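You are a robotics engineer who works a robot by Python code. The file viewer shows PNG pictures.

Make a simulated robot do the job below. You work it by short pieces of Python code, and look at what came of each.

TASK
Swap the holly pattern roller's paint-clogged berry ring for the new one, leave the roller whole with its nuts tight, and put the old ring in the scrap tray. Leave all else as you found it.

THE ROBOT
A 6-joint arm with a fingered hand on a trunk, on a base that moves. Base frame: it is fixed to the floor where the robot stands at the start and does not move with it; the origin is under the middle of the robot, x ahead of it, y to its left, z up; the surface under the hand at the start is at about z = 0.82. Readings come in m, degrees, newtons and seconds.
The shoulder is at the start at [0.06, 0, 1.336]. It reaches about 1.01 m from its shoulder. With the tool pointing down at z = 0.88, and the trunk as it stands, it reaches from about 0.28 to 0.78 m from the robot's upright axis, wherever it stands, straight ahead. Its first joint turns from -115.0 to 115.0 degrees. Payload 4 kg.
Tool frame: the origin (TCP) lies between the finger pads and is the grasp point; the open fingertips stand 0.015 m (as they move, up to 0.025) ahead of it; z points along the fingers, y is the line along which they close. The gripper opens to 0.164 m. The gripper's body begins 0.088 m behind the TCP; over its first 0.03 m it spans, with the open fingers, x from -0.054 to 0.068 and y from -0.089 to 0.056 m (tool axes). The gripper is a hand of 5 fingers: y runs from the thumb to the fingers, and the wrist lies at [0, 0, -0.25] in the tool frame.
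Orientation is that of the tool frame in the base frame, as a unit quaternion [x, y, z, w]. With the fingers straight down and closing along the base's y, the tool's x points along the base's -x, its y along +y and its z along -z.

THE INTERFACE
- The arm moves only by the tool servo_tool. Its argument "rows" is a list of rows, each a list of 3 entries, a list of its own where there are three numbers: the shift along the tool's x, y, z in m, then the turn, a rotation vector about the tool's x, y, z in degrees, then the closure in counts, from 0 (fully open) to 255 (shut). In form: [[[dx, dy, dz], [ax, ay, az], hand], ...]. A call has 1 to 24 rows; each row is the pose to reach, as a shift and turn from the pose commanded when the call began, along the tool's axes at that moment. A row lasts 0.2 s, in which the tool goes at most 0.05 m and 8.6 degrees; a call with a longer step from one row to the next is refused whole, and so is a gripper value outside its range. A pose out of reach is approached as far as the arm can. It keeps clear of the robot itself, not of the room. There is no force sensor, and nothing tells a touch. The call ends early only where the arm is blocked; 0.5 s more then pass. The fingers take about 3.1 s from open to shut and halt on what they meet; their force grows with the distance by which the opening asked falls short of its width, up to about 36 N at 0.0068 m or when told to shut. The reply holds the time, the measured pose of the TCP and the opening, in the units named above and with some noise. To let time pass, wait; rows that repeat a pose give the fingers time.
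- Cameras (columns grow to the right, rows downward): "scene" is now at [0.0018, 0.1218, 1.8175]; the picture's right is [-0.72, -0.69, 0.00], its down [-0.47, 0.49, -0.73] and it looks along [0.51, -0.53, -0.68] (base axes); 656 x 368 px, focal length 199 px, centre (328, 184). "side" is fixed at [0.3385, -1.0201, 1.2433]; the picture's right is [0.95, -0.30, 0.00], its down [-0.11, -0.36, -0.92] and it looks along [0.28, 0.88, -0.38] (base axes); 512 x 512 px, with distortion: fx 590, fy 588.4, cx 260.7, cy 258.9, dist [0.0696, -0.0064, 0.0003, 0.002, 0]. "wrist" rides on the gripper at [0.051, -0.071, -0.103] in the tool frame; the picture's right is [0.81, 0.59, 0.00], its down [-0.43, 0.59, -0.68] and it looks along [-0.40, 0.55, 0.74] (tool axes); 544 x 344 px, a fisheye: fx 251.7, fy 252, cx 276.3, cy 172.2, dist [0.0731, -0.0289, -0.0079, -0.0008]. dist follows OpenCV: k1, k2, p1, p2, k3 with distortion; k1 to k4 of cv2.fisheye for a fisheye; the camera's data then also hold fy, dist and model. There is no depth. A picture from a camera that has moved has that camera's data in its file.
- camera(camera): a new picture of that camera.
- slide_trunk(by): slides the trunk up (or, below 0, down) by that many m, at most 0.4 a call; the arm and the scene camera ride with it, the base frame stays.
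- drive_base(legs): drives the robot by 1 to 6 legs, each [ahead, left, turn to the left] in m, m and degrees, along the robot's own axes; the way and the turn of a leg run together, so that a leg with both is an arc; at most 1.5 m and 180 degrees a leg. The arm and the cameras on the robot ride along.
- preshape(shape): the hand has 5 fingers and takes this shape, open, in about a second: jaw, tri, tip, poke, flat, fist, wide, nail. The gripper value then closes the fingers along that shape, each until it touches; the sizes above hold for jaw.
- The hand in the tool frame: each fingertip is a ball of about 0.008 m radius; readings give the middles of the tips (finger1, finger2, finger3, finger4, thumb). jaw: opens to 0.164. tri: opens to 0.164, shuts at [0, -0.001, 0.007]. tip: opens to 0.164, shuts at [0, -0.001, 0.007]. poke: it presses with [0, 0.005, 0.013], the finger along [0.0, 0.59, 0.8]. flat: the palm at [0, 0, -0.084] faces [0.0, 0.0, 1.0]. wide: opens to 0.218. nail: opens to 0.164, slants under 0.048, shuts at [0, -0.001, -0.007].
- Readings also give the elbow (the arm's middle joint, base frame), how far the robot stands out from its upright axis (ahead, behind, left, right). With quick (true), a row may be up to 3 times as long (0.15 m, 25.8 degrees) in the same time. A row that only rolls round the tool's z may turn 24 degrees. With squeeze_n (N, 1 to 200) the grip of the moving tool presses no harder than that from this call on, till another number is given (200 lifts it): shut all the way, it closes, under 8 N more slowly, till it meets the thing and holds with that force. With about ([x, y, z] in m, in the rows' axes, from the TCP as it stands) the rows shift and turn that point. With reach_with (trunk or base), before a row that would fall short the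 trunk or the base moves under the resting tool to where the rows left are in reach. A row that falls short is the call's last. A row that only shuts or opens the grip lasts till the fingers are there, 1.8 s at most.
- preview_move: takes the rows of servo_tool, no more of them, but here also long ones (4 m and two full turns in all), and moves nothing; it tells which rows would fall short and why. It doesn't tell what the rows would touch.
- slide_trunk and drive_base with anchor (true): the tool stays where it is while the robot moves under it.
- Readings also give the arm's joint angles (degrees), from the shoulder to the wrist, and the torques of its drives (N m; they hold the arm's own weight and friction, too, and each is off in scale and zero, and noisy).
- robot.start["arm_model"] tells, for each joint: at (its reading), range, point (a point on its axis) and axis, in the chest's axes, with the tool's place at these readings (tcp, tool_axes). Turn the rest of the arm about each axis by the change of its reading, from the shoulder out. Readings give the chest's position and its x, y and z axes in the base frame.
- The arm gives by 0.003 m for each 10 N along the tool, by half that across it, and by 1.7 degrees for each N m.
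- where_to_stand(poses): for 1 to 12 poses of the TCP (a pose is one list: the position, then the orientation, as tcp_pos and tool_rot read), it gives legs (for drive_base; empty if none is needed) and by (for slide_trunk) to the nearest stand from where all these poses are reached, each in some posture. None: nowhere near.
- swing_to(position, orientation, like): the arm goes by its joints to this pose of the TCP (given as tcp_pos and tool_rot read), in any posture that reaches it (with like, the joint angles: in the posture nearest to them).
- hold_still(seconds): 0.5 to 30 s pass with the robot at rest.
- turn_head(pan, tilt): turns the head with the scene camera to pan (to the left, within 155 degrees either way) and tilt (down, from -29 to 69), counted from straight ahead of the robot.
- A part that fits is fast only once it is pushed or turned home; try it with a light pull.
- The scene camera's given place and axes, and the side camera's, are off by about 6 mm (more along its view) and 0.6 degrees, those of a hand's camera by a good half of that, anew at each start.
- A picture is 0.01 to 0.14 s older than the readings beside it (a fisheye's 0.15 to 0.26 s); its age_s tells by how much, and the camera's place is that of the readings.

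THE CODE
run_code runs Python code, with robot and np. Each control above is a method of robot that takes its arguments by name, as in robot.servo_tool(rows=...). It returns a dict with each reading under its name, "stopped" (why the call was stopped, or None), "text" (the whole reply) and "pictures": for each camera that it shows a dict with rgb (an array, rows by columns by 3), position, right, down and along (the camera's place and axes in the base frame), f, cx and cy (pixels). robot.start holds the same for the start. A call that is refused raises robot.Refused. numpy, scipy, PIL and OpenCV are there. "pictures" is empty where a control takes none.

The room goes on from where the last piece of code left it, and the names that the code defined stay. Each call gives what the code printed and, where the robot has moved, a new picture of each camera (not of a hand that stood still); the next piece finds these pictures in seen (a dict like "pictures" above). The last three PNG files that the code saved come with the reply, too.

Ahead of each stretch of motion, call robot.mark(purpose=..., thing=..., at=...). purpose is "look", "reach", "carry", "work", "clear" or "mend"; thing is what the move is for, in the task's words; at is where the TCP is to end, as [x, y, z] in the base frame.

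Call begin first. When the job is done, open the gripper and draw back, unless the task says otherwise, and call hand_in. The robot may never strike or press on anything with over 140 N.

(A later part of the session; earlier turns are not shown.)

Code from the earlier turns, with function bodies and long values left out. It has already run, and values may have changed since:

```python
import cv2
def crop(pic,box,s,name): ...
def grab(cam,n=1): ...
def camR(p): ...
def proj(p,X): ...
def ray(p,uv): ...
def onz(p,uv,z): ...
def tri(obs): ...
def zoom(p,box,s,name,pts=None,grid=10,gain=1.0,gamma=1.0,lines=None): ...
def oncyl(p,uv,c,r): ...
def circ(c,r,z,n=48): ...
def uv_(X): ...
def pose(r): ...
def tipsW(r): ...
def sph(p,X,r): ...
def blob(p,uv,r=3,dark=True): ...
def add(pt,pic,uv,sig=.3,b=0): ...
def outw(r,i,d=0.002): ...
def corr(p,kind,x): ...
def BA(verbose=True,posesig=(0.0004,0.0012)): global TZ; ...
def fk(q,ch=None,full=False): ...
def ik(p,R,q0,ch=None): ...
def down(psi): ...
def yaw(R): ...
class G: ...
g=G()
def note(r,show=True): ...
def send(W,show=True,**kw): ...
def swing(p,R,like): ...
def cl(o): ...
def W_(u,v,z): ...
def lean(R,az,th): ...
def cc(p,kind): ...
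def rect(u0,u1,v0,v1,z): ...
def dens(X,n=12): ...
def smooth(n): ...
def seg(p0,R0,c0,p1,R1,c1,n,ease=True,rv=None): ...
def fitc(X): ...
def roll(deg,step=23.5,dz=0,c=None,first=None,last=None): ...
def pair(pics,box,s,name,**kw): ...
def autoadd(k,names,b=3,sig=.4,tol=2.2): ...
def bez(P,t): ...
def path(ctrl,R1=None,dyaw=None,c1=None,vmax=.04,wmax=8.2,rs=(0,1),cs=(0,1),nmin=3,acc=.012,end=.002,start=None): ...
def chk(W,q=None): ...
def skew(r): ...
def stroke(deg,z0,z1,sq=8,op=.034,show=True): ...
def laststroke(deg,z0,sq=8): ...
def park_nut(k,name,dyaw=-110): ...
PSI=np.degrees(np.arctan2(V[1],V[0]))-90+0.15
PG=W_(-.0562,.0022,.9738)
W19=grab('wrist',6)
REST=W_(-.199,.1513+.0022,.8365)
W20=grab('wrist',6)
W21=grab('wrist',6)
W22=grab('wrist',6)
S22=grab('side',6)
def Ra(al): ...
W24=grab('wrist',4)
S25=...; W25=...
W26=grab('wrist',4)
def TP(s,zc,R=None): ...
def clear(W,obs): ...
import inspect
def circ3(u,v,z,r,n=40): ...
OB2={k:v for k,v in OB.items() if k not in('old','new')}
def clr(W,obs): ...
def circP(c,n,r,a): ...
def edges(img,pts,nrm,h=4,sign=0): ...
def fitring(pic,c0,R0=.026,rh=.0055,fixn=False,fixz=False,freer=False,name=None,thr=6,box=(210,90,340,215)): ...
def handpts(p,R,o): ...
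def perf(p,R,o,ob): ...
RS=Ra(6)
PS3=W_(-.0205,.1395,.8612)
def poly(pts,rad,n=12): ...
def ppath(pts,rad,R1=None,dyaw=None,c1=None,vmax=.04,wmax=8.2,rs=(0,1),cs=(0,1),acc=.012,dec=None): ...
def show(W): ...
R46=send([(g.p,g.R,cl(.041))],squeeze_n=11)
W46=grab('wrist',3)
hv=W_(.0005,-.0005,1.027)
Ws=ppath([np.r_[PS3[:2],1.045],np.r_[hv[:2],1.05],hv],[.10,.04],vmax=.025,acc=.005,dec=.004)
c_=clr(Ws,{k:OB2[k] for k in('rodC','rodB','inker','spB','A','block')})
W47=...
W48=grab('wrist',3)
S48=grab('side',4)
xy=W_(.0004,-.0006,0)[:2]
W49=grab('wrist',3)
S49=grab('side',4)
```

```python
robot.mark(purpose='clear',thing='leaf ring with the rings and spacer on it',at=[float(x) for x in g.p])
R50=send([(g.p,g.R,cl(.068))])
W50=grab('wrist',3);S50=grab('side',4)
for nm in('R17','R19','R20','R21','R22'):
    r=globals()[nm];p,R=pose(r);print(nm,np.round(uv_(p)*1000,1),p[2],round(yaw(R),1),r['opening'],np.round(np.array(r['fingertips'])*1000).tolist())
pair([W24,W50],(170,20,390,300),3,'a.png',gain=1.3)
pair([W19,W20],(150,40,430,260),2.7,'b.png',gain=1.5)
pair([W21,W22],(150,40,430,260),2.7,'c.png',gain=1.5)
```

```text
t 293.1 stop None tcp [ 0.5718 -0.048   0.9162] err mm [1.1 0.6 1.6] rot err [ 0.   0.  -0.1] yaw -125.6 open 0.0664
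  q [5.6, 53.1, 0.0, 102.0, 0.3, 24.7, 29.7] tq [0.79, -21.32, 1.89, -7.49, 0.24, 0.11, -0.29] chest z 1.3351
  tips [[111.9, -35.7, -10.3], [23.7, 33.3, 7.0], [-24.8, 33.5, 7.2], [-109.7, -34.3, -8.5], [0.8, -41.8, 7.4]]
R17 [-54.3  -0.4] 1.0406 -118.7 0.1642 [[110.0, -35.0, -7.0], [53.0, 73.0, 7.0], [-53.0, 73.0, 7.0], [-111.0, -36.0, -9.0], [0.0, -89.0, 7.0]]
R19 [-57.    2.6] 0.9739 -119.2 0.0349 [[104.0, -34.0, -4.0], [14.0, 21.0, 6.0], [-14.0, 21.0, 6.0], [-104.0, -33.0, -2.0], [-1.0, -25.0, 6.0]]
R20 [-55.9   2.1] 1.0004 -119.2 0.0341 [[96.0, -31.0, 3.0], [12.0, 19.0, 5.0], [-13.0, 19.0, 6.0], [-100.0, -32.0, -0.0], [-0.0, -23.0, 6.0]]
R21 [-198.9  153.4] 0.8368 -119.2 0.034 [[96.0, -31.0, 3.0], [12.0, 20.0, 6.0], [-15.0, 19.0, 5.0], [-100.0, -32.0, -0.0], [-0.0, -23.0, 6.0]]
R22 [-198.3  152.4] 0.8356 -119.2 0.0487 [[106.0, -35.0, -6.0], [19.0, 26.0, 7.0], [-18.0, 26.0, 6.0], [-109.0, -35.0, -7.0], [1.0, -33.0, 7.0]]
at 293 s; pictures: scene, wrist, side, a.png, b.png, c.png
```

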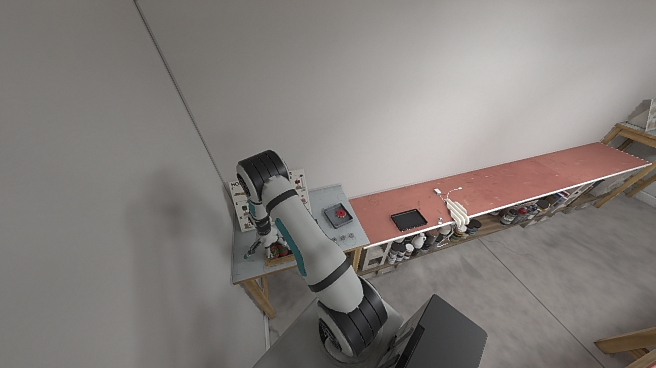

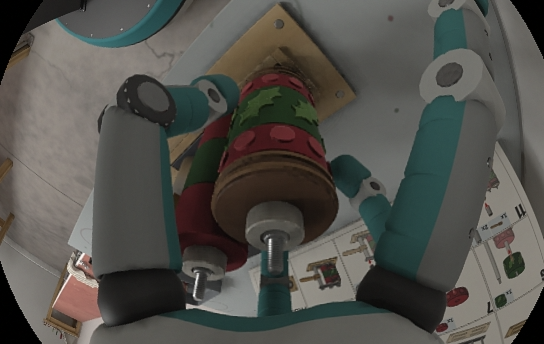

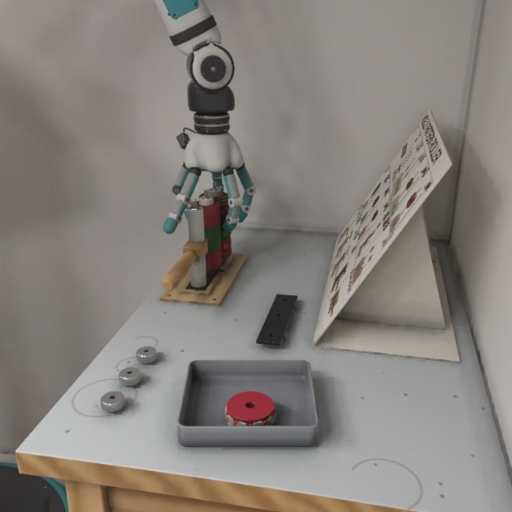

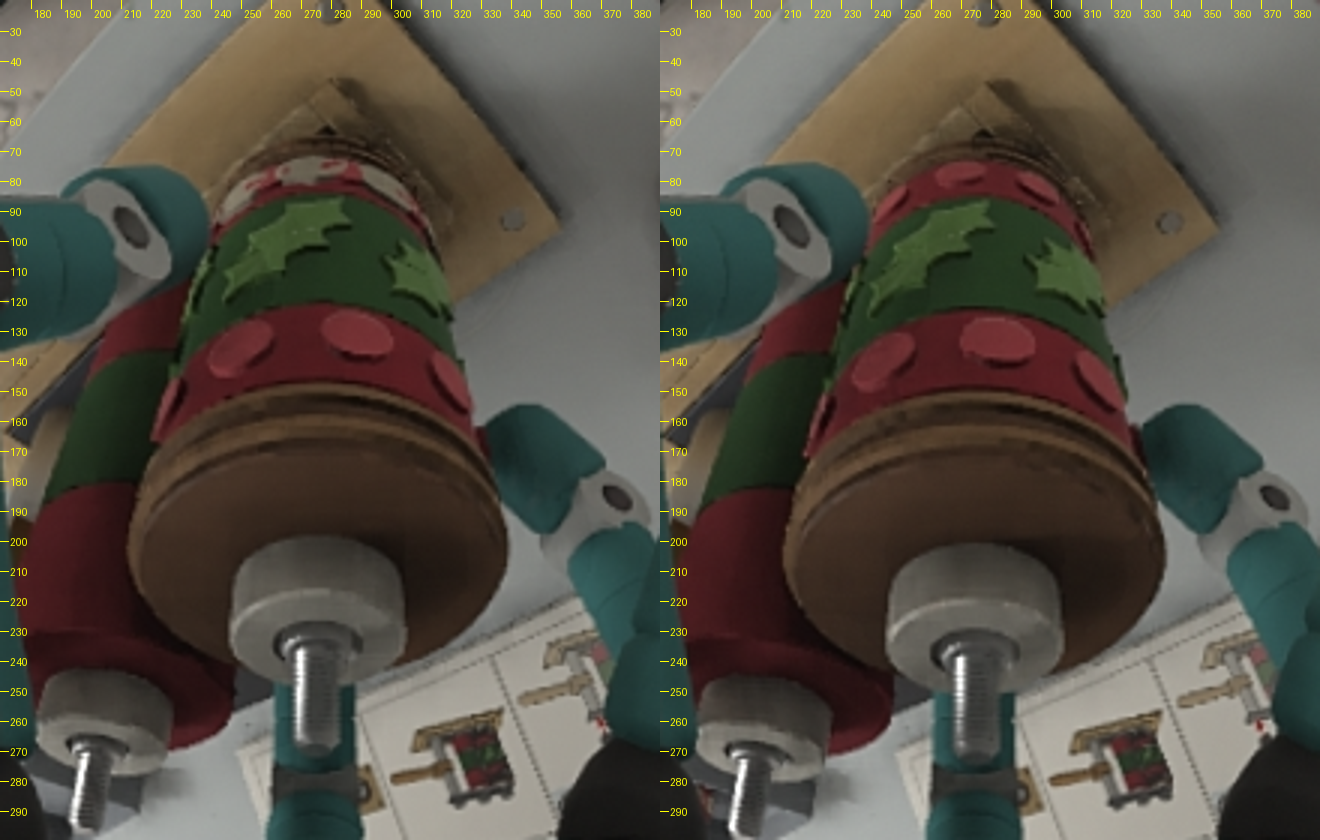

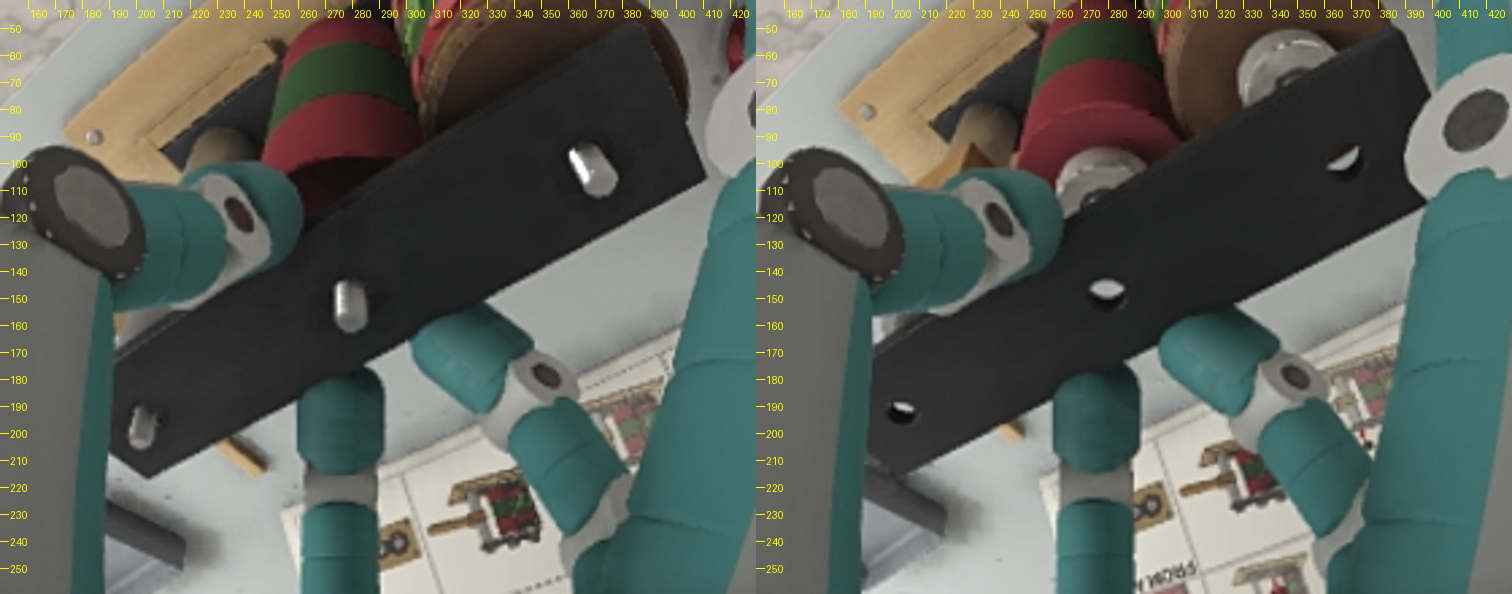

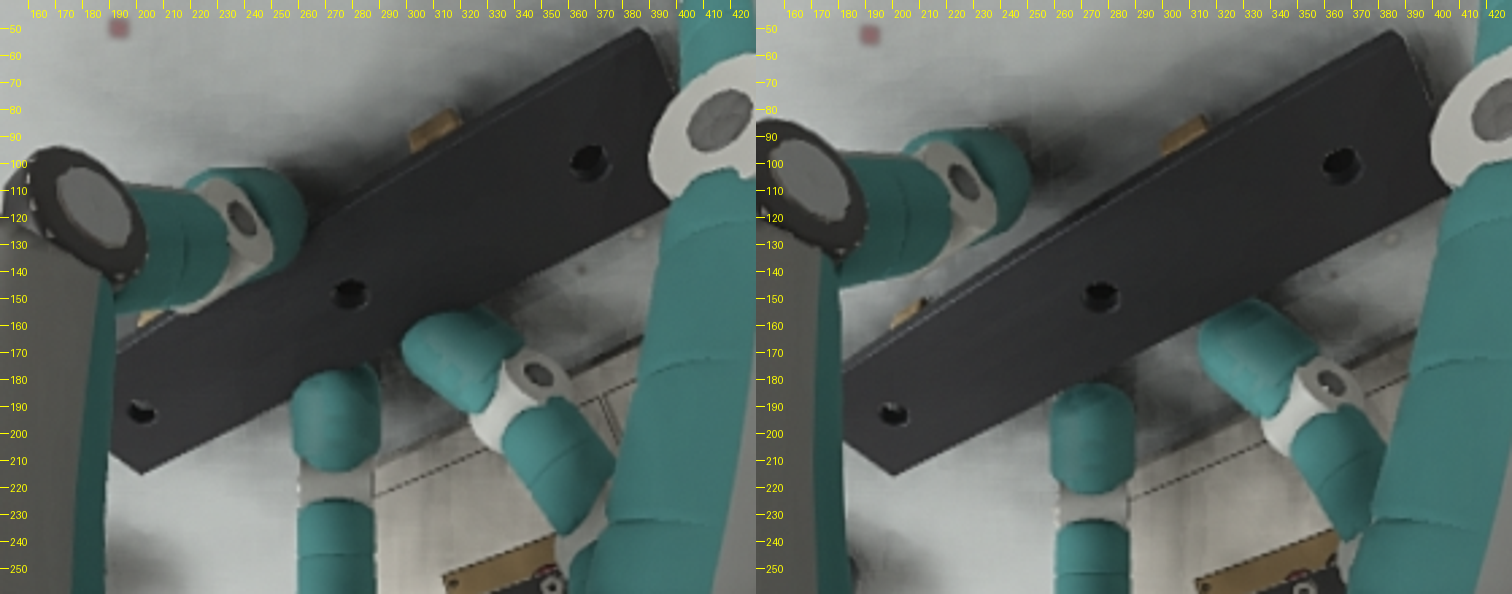

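```python
IDLE=[.117,-.006]
print(uv_(REST),REST,uv_(PG),PG)
RP=down(PSI)
Ws=ppath([np.r_[g.p[:2],1.04],np.r_[REST[:2],1.02],REST],[.04,.11],R1=RP,c1=cl(.05),rs=(.3,.6),cs=(.3,.6),vmax=.04,acc=.009,dec=.006)
show(Ws)
OB4={k:OB2[k] for k in('rodC','rodB','inker','spB','A','block')};OB4['stackC']=(0,0,.0275,.951);OB4['handle']=(-.2,0,.05,.91)
c_=clr(Ws,OB4);print(c_);c2=clr(Ws[5:-3],OB4);print(c2)
pair([S22,S50],(240,280,320,360),7,'c.png')
```

```text
[-0.199   0.1535] [ 0.6066 -0.298   0.8365] [-0.0562  0.0022] [ 0.5453 -0.0992  0.9738]
[ 0.0004 -0.0006] 0.9205 -126 149
[ 0.0004 -0.0006] 0.9353 -126 149
[ 0.0004 -0.0006] 0.9589 -126 149
[ 0.0004 -0.0006] 0.9915 -126 149
[-0.007   0.0051] 1.0285 -126 149
[-0.0367  0.028 ] 1.0363 -125 150
[-0.0679  0.0522] 1.0331 -124 157
[-0.0992  0.0764] 1.03 -122 165
[-0.1304  0.1005] 1.0254 -121 172
[-0.1597  0.1231] 1.0118 -119 177
[-0.1829  0.141 ] 0.9856 -119 177
[-0.1953  0.1507] 0.9502 -119 177
[-0.1987  0.1533] 0.9168 -119 177
[-0.199   0.1535] 0.8889 -119 177
[-0.199   0.1535] 0.8669 -119 177
[-0.199   0.1535] 0.8508 -119 177
[-0.199   0.1535] 0.8407 -119 177
[-0.199   0.1535] 0.8365 -119 177
{'rodC': 26, 'rodB': 14, 'inker': 6, 'spB': 16, 'A': 23, 'block': 19, 'stackC': 3, 'handle': 35, 'table': -1, 'wall': 85, 'card': 17}
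{'rodC': 49, 'rodB': 40, 'inker': 62, 'spB': 52, 'A': 43, 'block': 67, 'stackC': 68, 'handle': 35, 'table': 29, 'wall': 122, 'card': 32}
at 293 s; pictures: c.png
```

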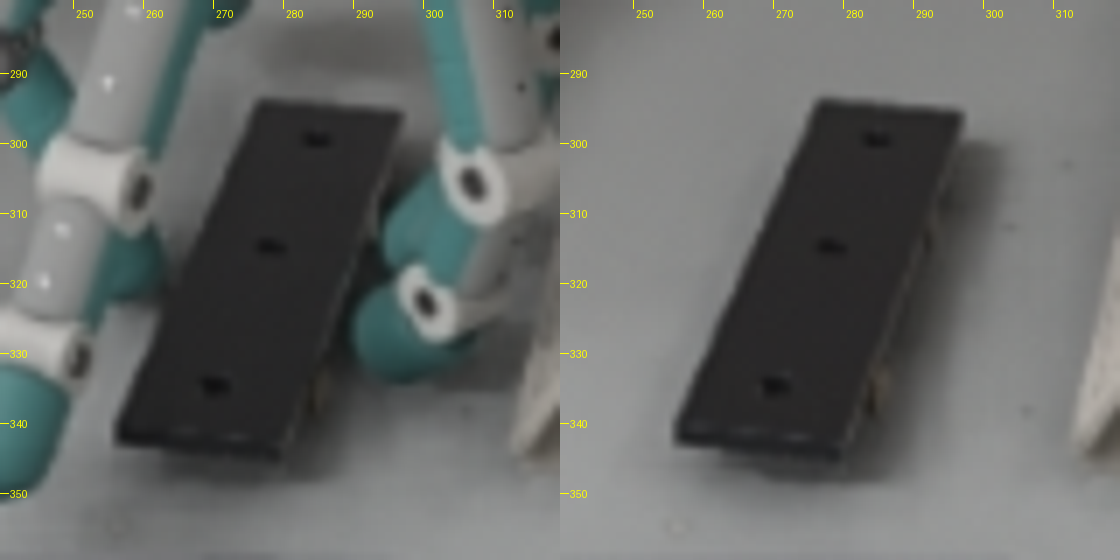

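```python
RE=np.r_[REST[:2],.8368]
Ws=ppath([np.r_[g.p[:2],1.04],np.r_[RE[:2],1.02],RE],[.04,.11],R1=RP,c1=cl(.05),rs=(.3,.6),cs=(.3,.6),vmax=.04,acc=.009,dec=.005)
robot.mark(purpose='reach',thing='top plate',at=[float(x) for x in RE])
R51=send(Ws)
W51=grab('wrist',3)
pair([W22,W51],(150,40,430,260),2.7,'a.png',gain=1.5)
```

```text
t 297.7 stop None tcp [ 0.6077 -0.2981  0.8374] err mm [ 1.1 -0.1  0.6] rot err [0.  0.2 0.3] yaw -119.1 open 0.0496
  q [28.7, 74.7, 0.0, 69.0, 0.0, 36.2, 0.4] tq [0.47, -24.75, 1.58, -9.06, 0.24, 0.22, -0.34] chest z 1.3355
  tips [[110.8, -36.2, -8.9], [19.8, 26.3, 7.5], [-18.2, 25.6, 6.6], [-108.4, -34.6, -6.0], [-0.2, -32.6, 6.2]]
at 298 s; pictures: scene, wrist, side, a.png
```

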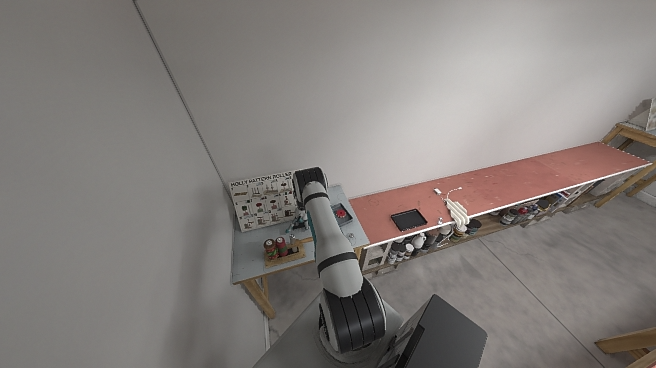

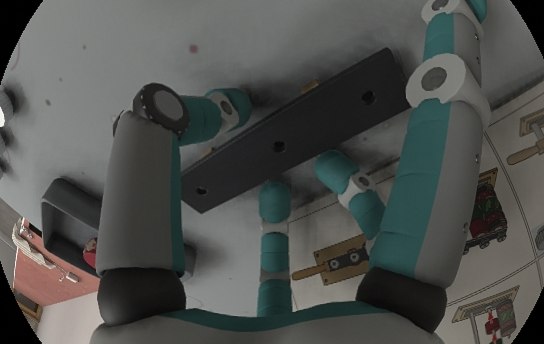

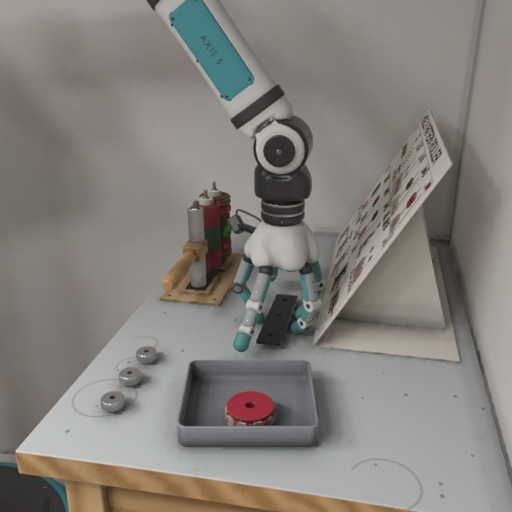

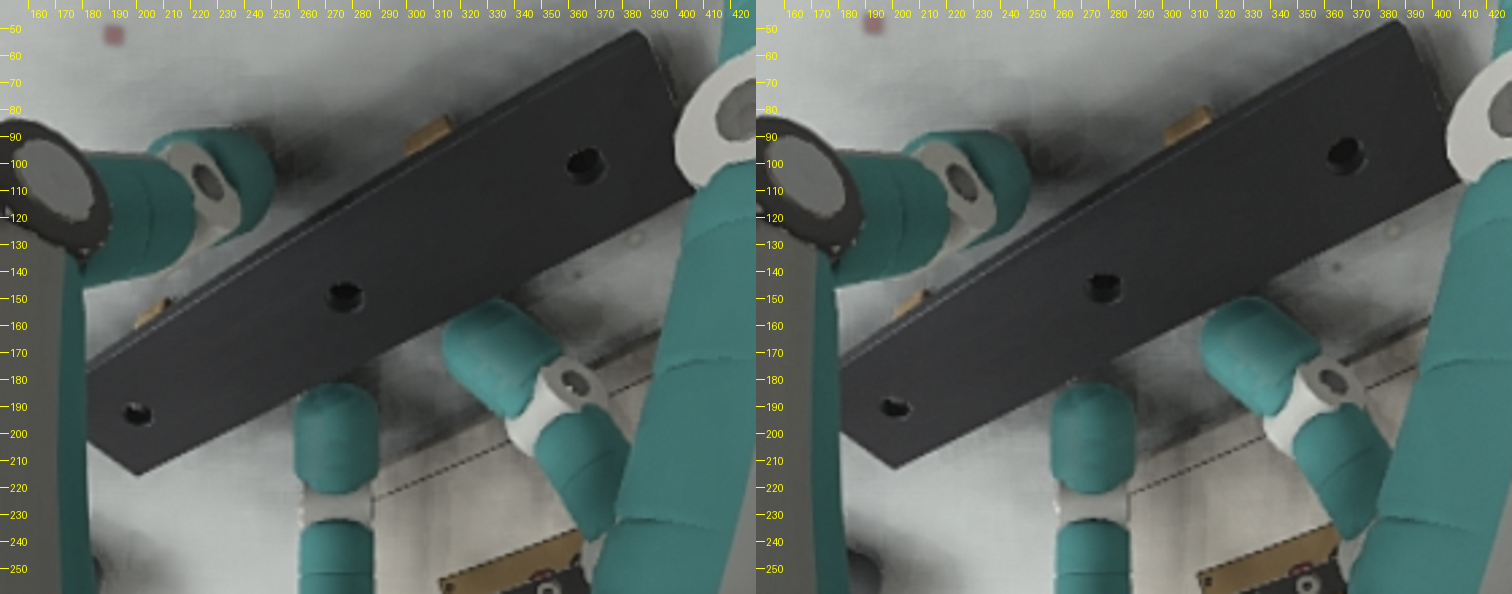

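```python
RE2=np.r_[RE[:2],.8357]
R52=send([(RE2,RP,g.c),(RE2,RP,255)],squeeze_n=10)
W52=grab('wrist',3)
pair([W21,W52],(150,40,430,260),2.7,'a.png',gain=1.5)
```

```text
t 299.4 stop None tcp [ 0.6055 -0.2978  0.836 ] err mm [-1.1  0.2  0.3] rot err [0.  0.2 0.3] yaw -119.1 open 0.0346
  q [28.6, 74.8, 0.0, 69.1, 0.0, 36.0, 0.5] tq [1.08, -26.26, 1.77, -9.07, 0.09, 0.11, -0.31] chest z 1.3355
  tips [[100.7, -32.9, -0.9], [14.5, 19.9, 5.8], [-12.9, 20.0, 5.8], [-103.5, -33.6, -3.3], [0.1, -24.5, 5.0]]
at 299 s; pictures: scene, wrist, side, a.png
```

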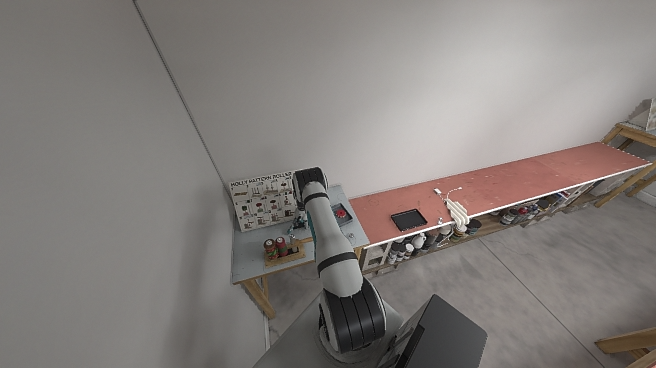

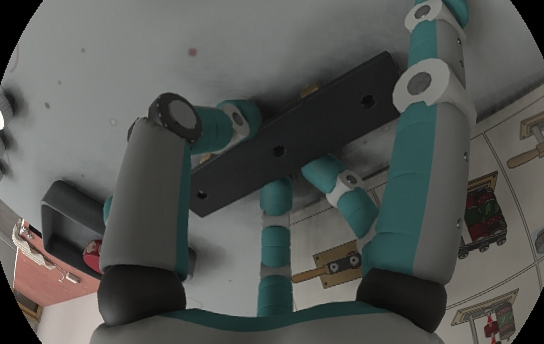

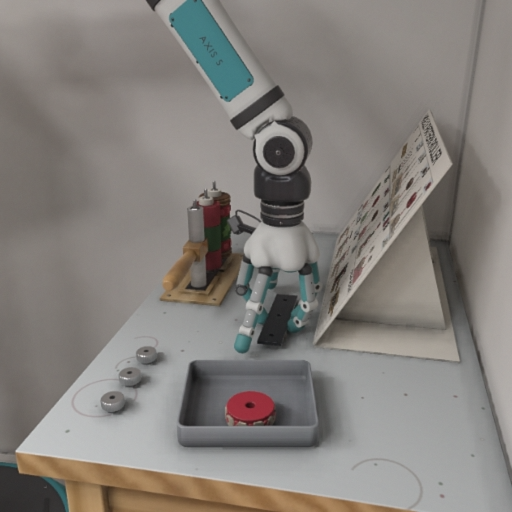

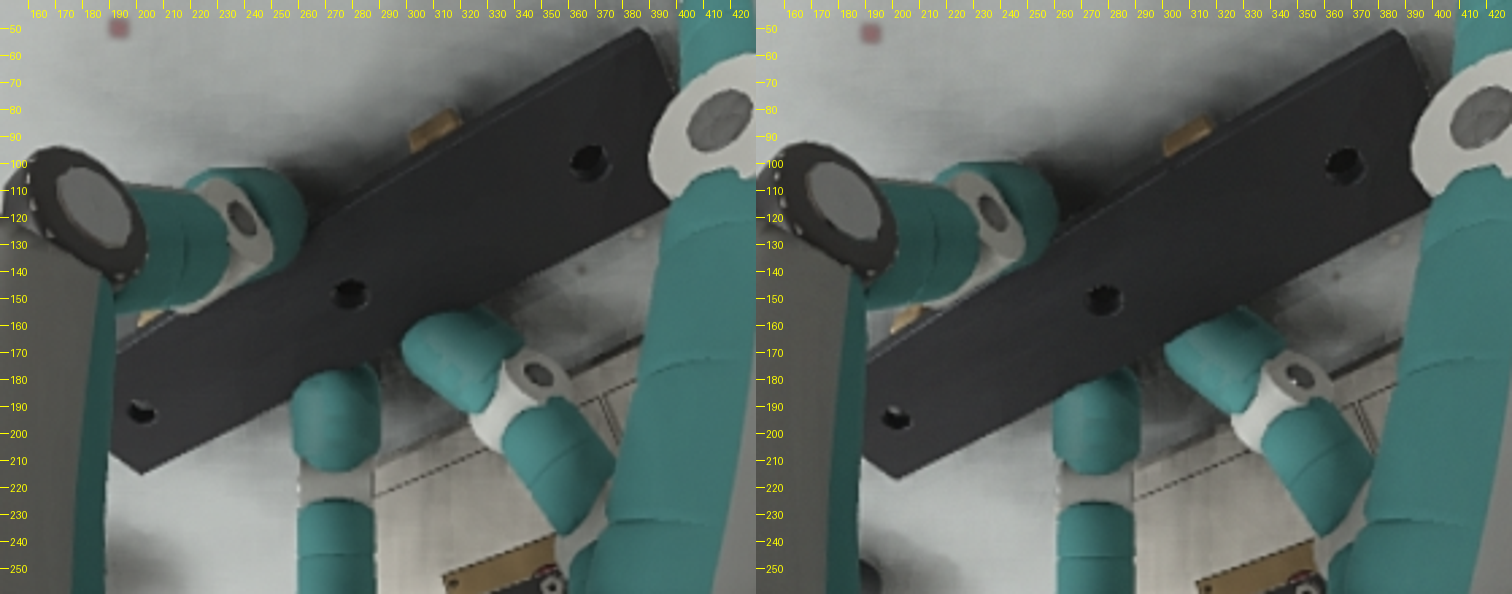

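```python
hv=np.r_[PG[:2],.992]
Ws=ppath([np.r_[RE2[:2],1.015],np.r_[hv[:2],1.02],hv],[.12,.03],vmax=.03,acc=.005,dec=.004)
show(Ws);IDLE=[.10,.001]
c_=clr(Ws[3:],OB4);print(c_)
robot.mark(purpose='carry',thing='top plate',at=[float(x) for x in PG])
R53=send(Ws,squeeze_n=10)
W53=grab('wrist',6);S53=grab('side',8)
pair([W20,W53],(150,40,430,260),2.7,'a.png',gain=1.5)
zoom(S53,(170,150,250,225),12,'b.png')
```

```text
[-0.199   0.1535] 0.839 -119 255
[-0.199   0.1535] 0.8471 -119 255
[-0.199   0.1535] 0.8598 -119 255
[-0.199   0.1535] 0.8773 -119 255
[-0.1989  0.1534] 0.8995 -119 255
[-0.1974  0.1518] 0.9263 -119 255
[-0.1929  0.1471] 0.9545 -119 255
[-0.184   0.1376] 0.9803 -119 255
[-0.1698  0.1225] 1.0004 -119 255
[-0.1517  0.1034] 1.0124 -119 255
[-0.1321  0.0826] 1.017 -119 255
[-0.1124  0.0618] 1.018 -119 255
[-0.095   0.0433] 1.0186 -119 255
[-0.0802  0.0276] 1.0192 -119 255
[-0.068   0.0147] 1.0179 -119 255
[-0.0599  0.0061] 1.0105 -119 255
[-0.0569  0.0029] 1.0012 -119 255
[-0.0563  0.0023] 0.9948 -119 255
[-0.0562  0.0022] 0.992 -119 255
{'rodC': 31, 'rodB': -3, 'inker': 21, 'spB': 11, 'A': 28, 'block': 72, 'stackC': 31, 'handle': 45, 'table': 40, 'wall': 161, 'card': 51}
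t 304.1 stop None tcp [ 0.5444 -0.0992  0.9924] err mm [-0.9  0.   0.4] rot err [0.  0.2 0.3] yaw -119.1 open 0.0345
  q [11.6, 41.1, 0.0, 109.6, 0.0, 29.3, 17.5] tq [1.1, -20.38, 1.32, -7.81, 0.25, -0.03, -0.37] chest z 1.336
  tips [[97.9, -31.8, 1.1], [15.4, 19.1, 6.9], [-13.9, 19.3, 5.8], [-96.8, -29.6, 2.9], [-0.2, -26.2, 7.7]]
at 304 s; pictures: scene, wrist, side, a.png, b.png
```

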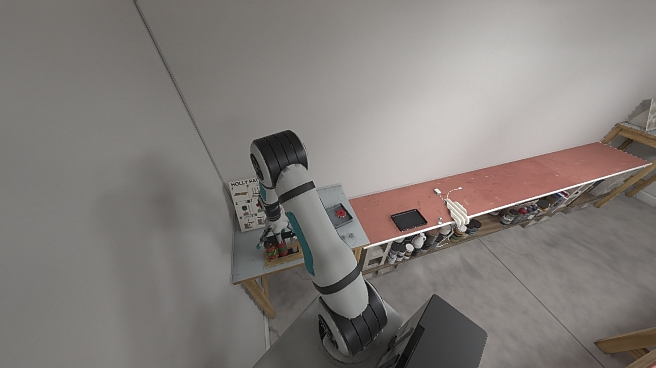

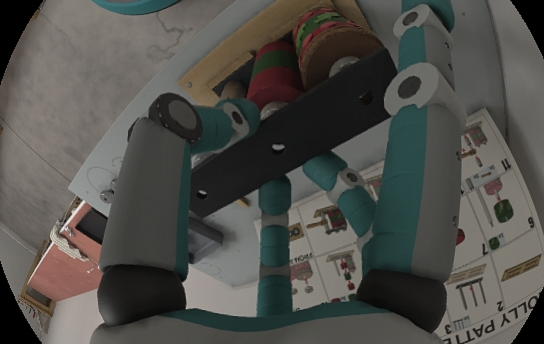

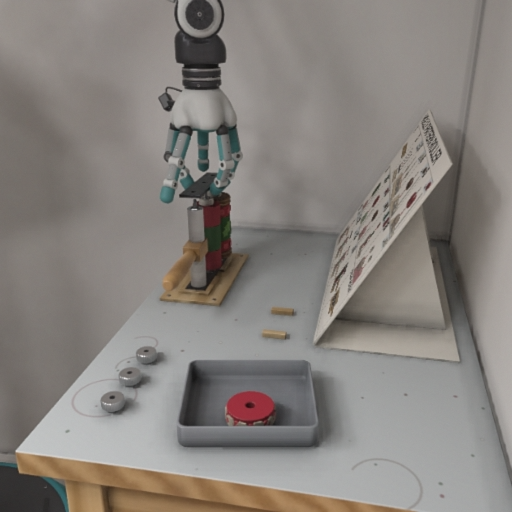

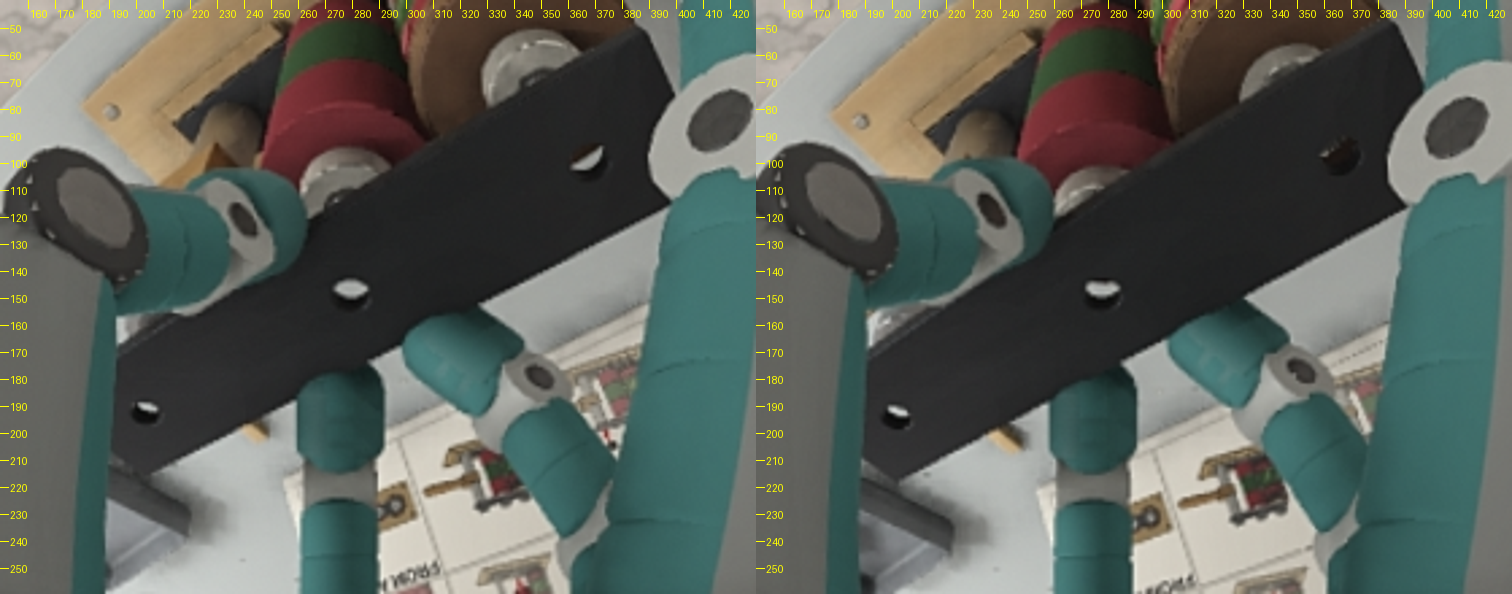

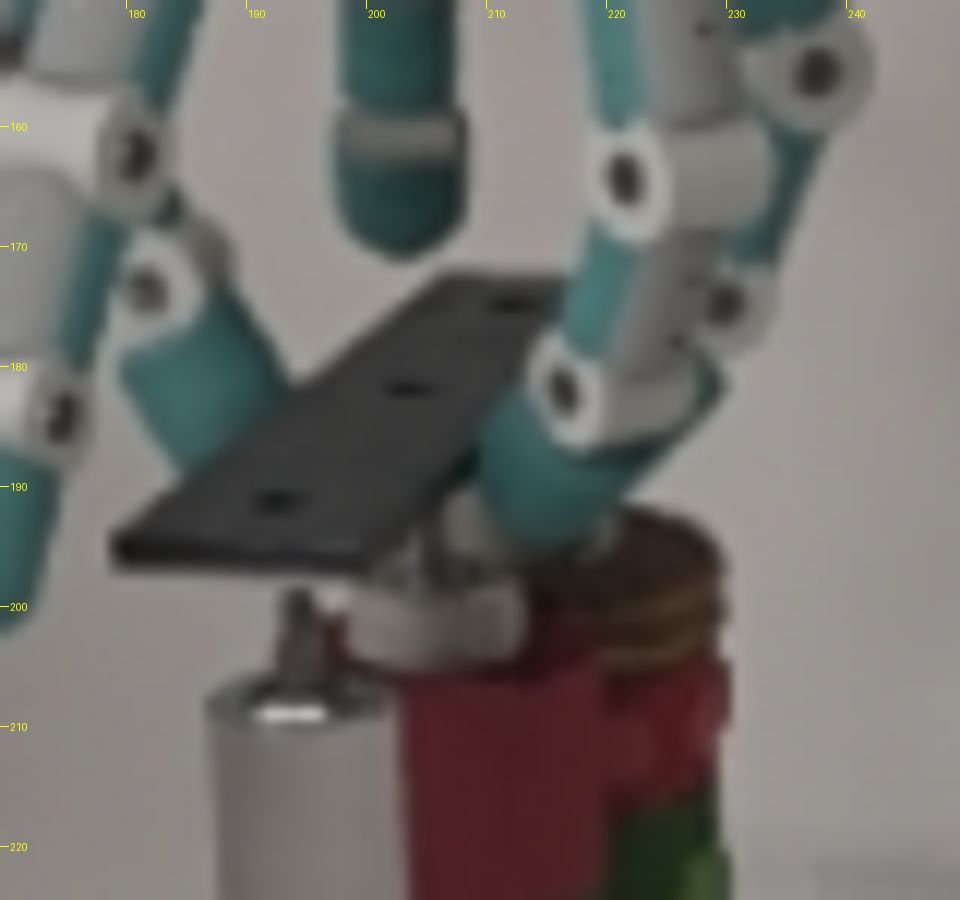

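```python
Wc=cc(W53,'wrist');Sc=cc(S53,'side')
posts={'A':-.112,'B':-.052,'C':0}
Ls=[proj(Wc,circ3(u,0,.962,.012)) for u in(-.052,0)]+[proj(Wc,circ3(-.112,0,.964,.0125)),proj(Wc,circ3(0,0,.951,.0265)),proj(Wc,circ3(-.052,0,.953,.0225))]+[proj(Wc,circ3(u,0,.987,.0035)) for u in posts.values()]
zoom(W53,(290,10,400,120),9,'a.png',gain=2.2,gamma=.8,lines=Ls)
zoom(W53,(185,85,310,205),8,'b.png',gain=2.2,gamma=.8,lines=Ls)
Wc19=cc(W19,'wrist')
Ls=[proj(Wc19,circ3(u,0,z,.003)) for u in posts.values() for z in(.968,.977)]
zoom(W19,(185,80,390,215),6,'c.png',gain=2,gamma=.8,lines=Ls)
print(W53.keys())
```

```text
dict_keys(['position', 'right', 'down', 'along', 'f', 'cx', 'cy', 'fy', 'dist', 'model', 'age_s', 'rgb', 'avg'])
at 304 s; pictures: a.png, b.png, c.png
```

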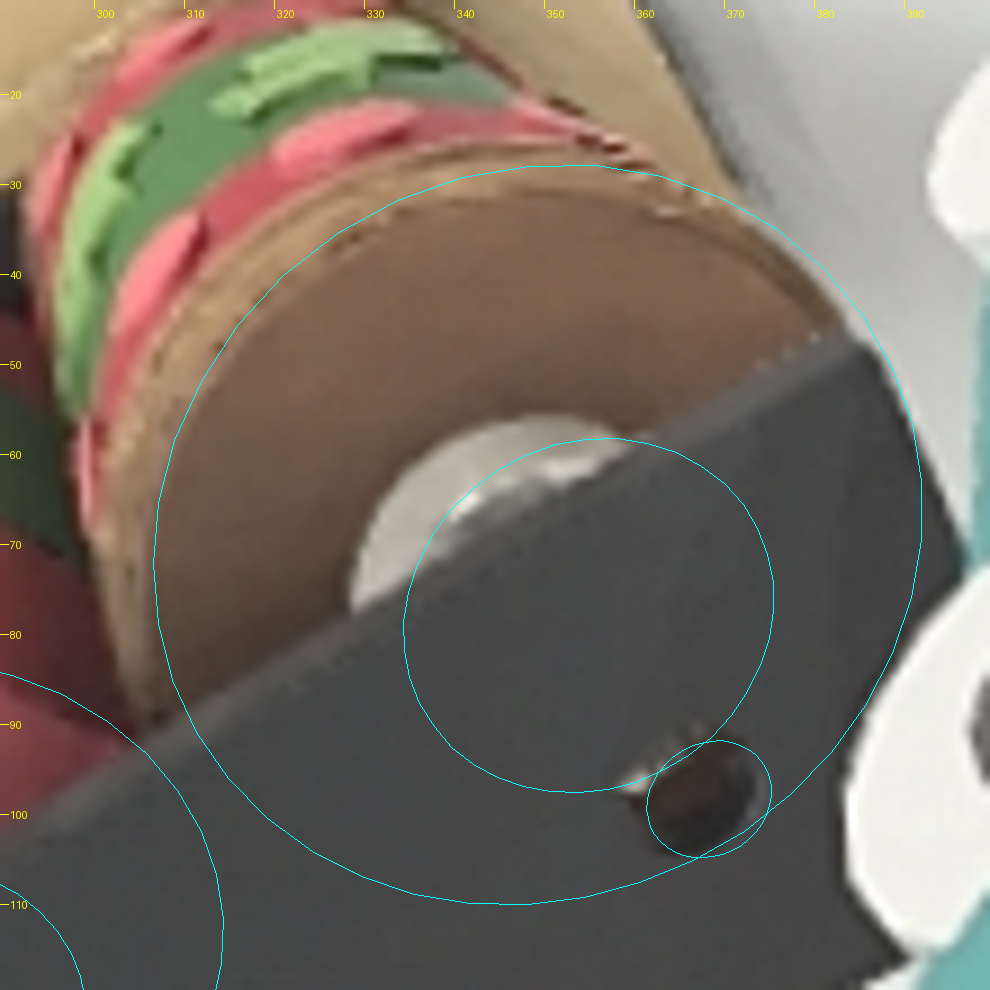

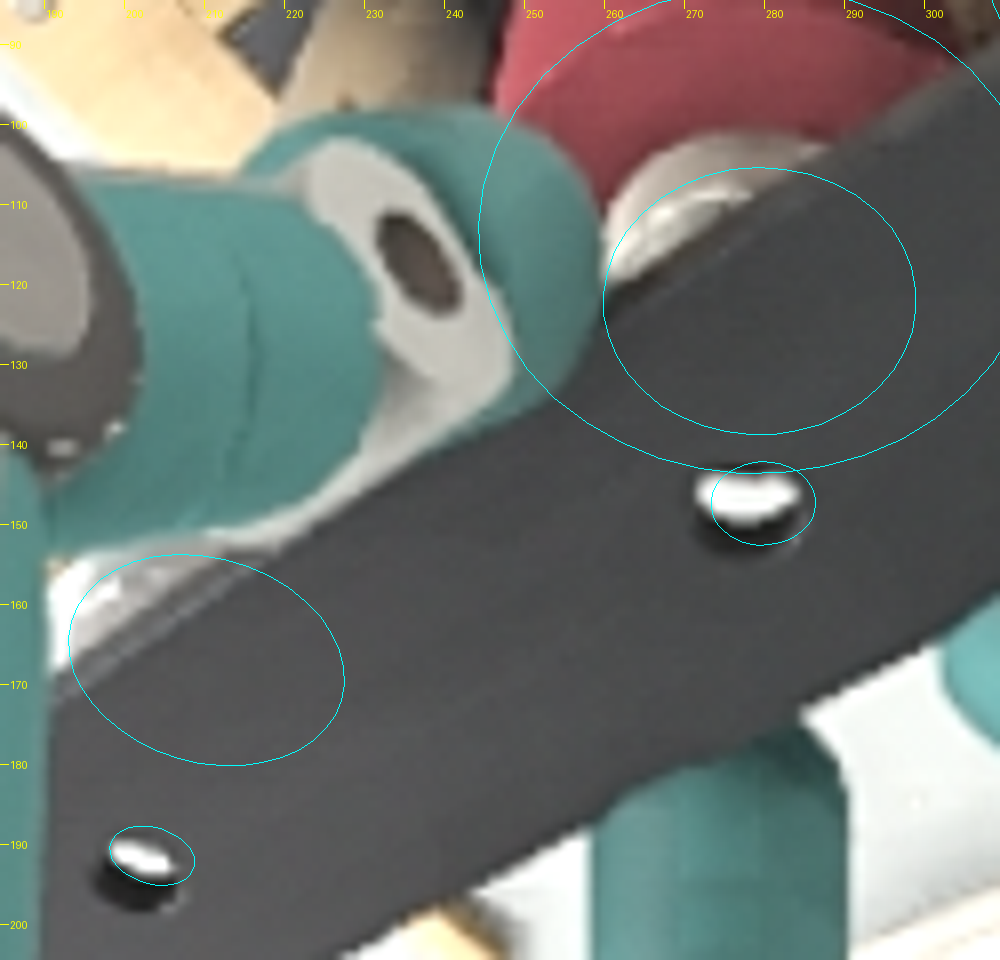

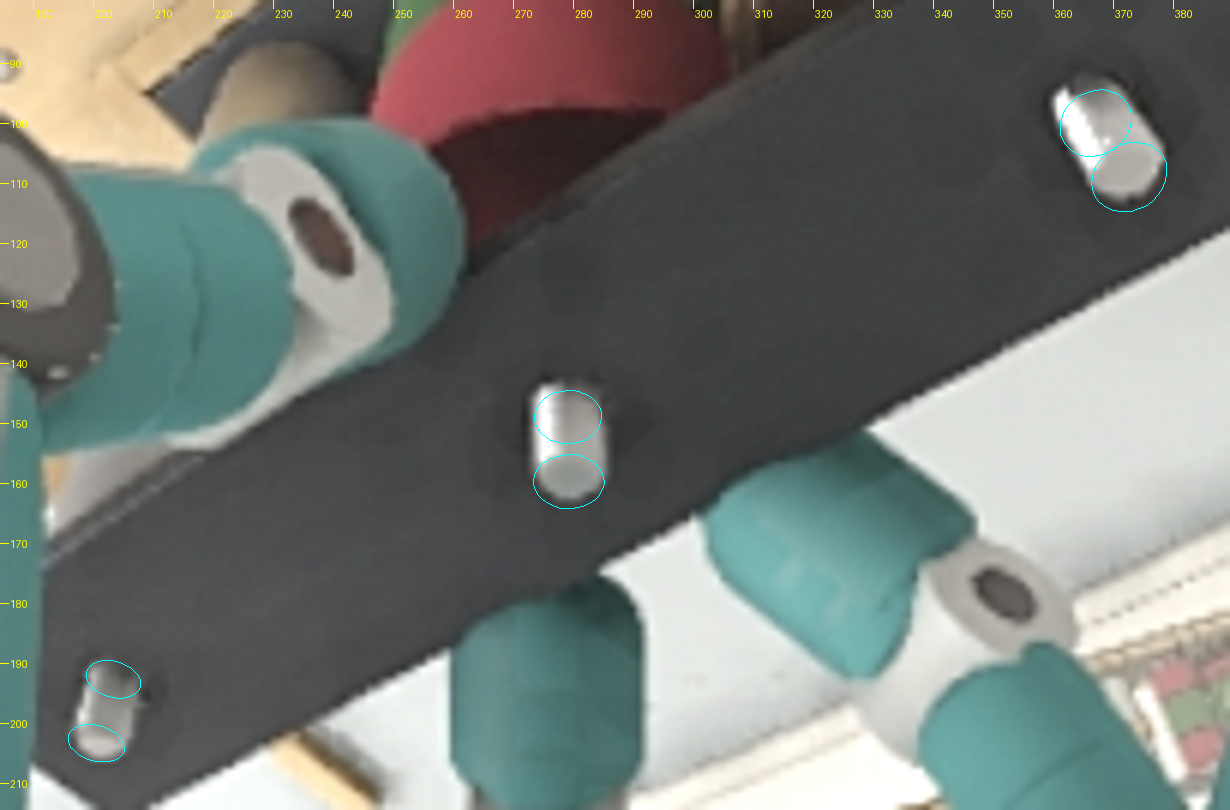

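```python
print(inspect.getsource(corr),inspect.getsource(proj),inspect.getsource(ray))
def gray(p): 
    a=p['avg'].mean(2);return np.clip(255*(a/200)**.7,0,255).astype(np.uint8)
G0,G1=gray(W19),gray(W53)
mask=np.zeros_like(G0)
for poly_ in ([(130,60),(200,10),(250,5),(245,70),(215,98),(190,98),(170,88),(135,95),(95,150),(70,180)],[(292,195),(330,195),(365,260),(350,295),(295,300)],[(225,225),(258,215),(258,300),(215,300)],[(470,130),(520,130),(530,230),(480,290),(455,290)]):
    cv2.fillPoly(mask,[np.array(poly_)],255)
pts=cv2.goodFeaturesToTrack(G0,150,.02,5,mask=mask).reshape(-1,2)
zoom(W19,(0,0,544,344),2.6,'a.png',gain=1.5,pts=pts,grid=50)
zoom(W53,(0,0,544,344),2.6,'b.png',gain=1.5,grid=50)
```

```text
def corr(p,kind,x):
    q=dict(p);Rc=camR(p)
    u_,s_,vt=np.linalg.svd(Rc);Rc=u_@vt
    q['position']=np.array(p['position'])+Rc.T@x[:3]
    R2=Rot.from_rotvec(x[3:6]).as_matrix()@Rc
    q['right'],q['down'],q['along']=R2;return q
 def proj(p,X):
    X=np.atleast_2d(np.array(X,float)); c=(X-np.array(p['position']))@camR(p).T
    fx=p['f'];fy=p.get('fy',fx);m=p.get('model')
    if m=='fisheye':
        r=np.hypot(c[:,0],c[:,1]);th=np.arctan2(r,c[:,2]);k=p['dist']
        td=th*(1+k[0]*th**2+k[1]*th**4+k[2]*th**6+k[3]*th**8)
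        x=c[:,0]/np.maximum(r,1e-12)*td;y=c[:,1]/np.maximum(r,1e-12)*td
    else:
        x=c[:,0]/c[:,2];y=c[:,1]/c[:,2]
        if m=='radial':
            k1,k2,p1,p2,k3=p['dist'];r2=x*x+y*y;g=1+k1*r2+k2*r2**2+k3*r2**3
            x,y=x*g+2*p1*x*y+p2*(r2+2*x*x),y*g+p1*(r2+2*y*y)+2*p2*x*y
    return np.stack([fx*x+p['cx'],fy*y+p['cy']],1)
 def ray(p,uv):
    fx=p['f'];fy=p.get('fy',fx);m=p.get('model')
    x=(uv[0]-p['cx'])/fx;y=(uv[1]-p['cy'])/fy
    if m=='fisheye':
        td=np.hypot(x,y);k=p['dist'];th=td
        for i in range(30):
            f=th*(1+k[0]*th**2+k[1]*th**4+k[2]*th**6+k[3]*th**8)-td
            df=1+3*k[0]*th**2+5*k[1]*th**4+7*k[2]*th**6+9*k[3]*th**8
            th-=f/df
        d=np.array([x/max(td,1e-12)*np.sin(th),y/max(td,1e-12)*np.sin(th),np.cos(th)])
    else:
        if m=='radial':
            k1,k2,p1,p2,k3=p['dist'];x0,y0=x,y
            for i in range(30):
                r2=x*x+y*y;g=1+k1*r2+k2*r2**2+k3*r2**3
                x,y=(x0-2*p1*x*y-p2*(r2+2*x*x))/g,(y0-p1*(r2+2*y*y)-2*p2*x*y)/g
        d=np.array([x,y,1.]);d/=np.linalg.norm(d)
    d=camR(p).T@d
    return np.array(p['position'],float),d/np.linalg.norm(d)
at 304 s; pictures: a.png, b.png
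```

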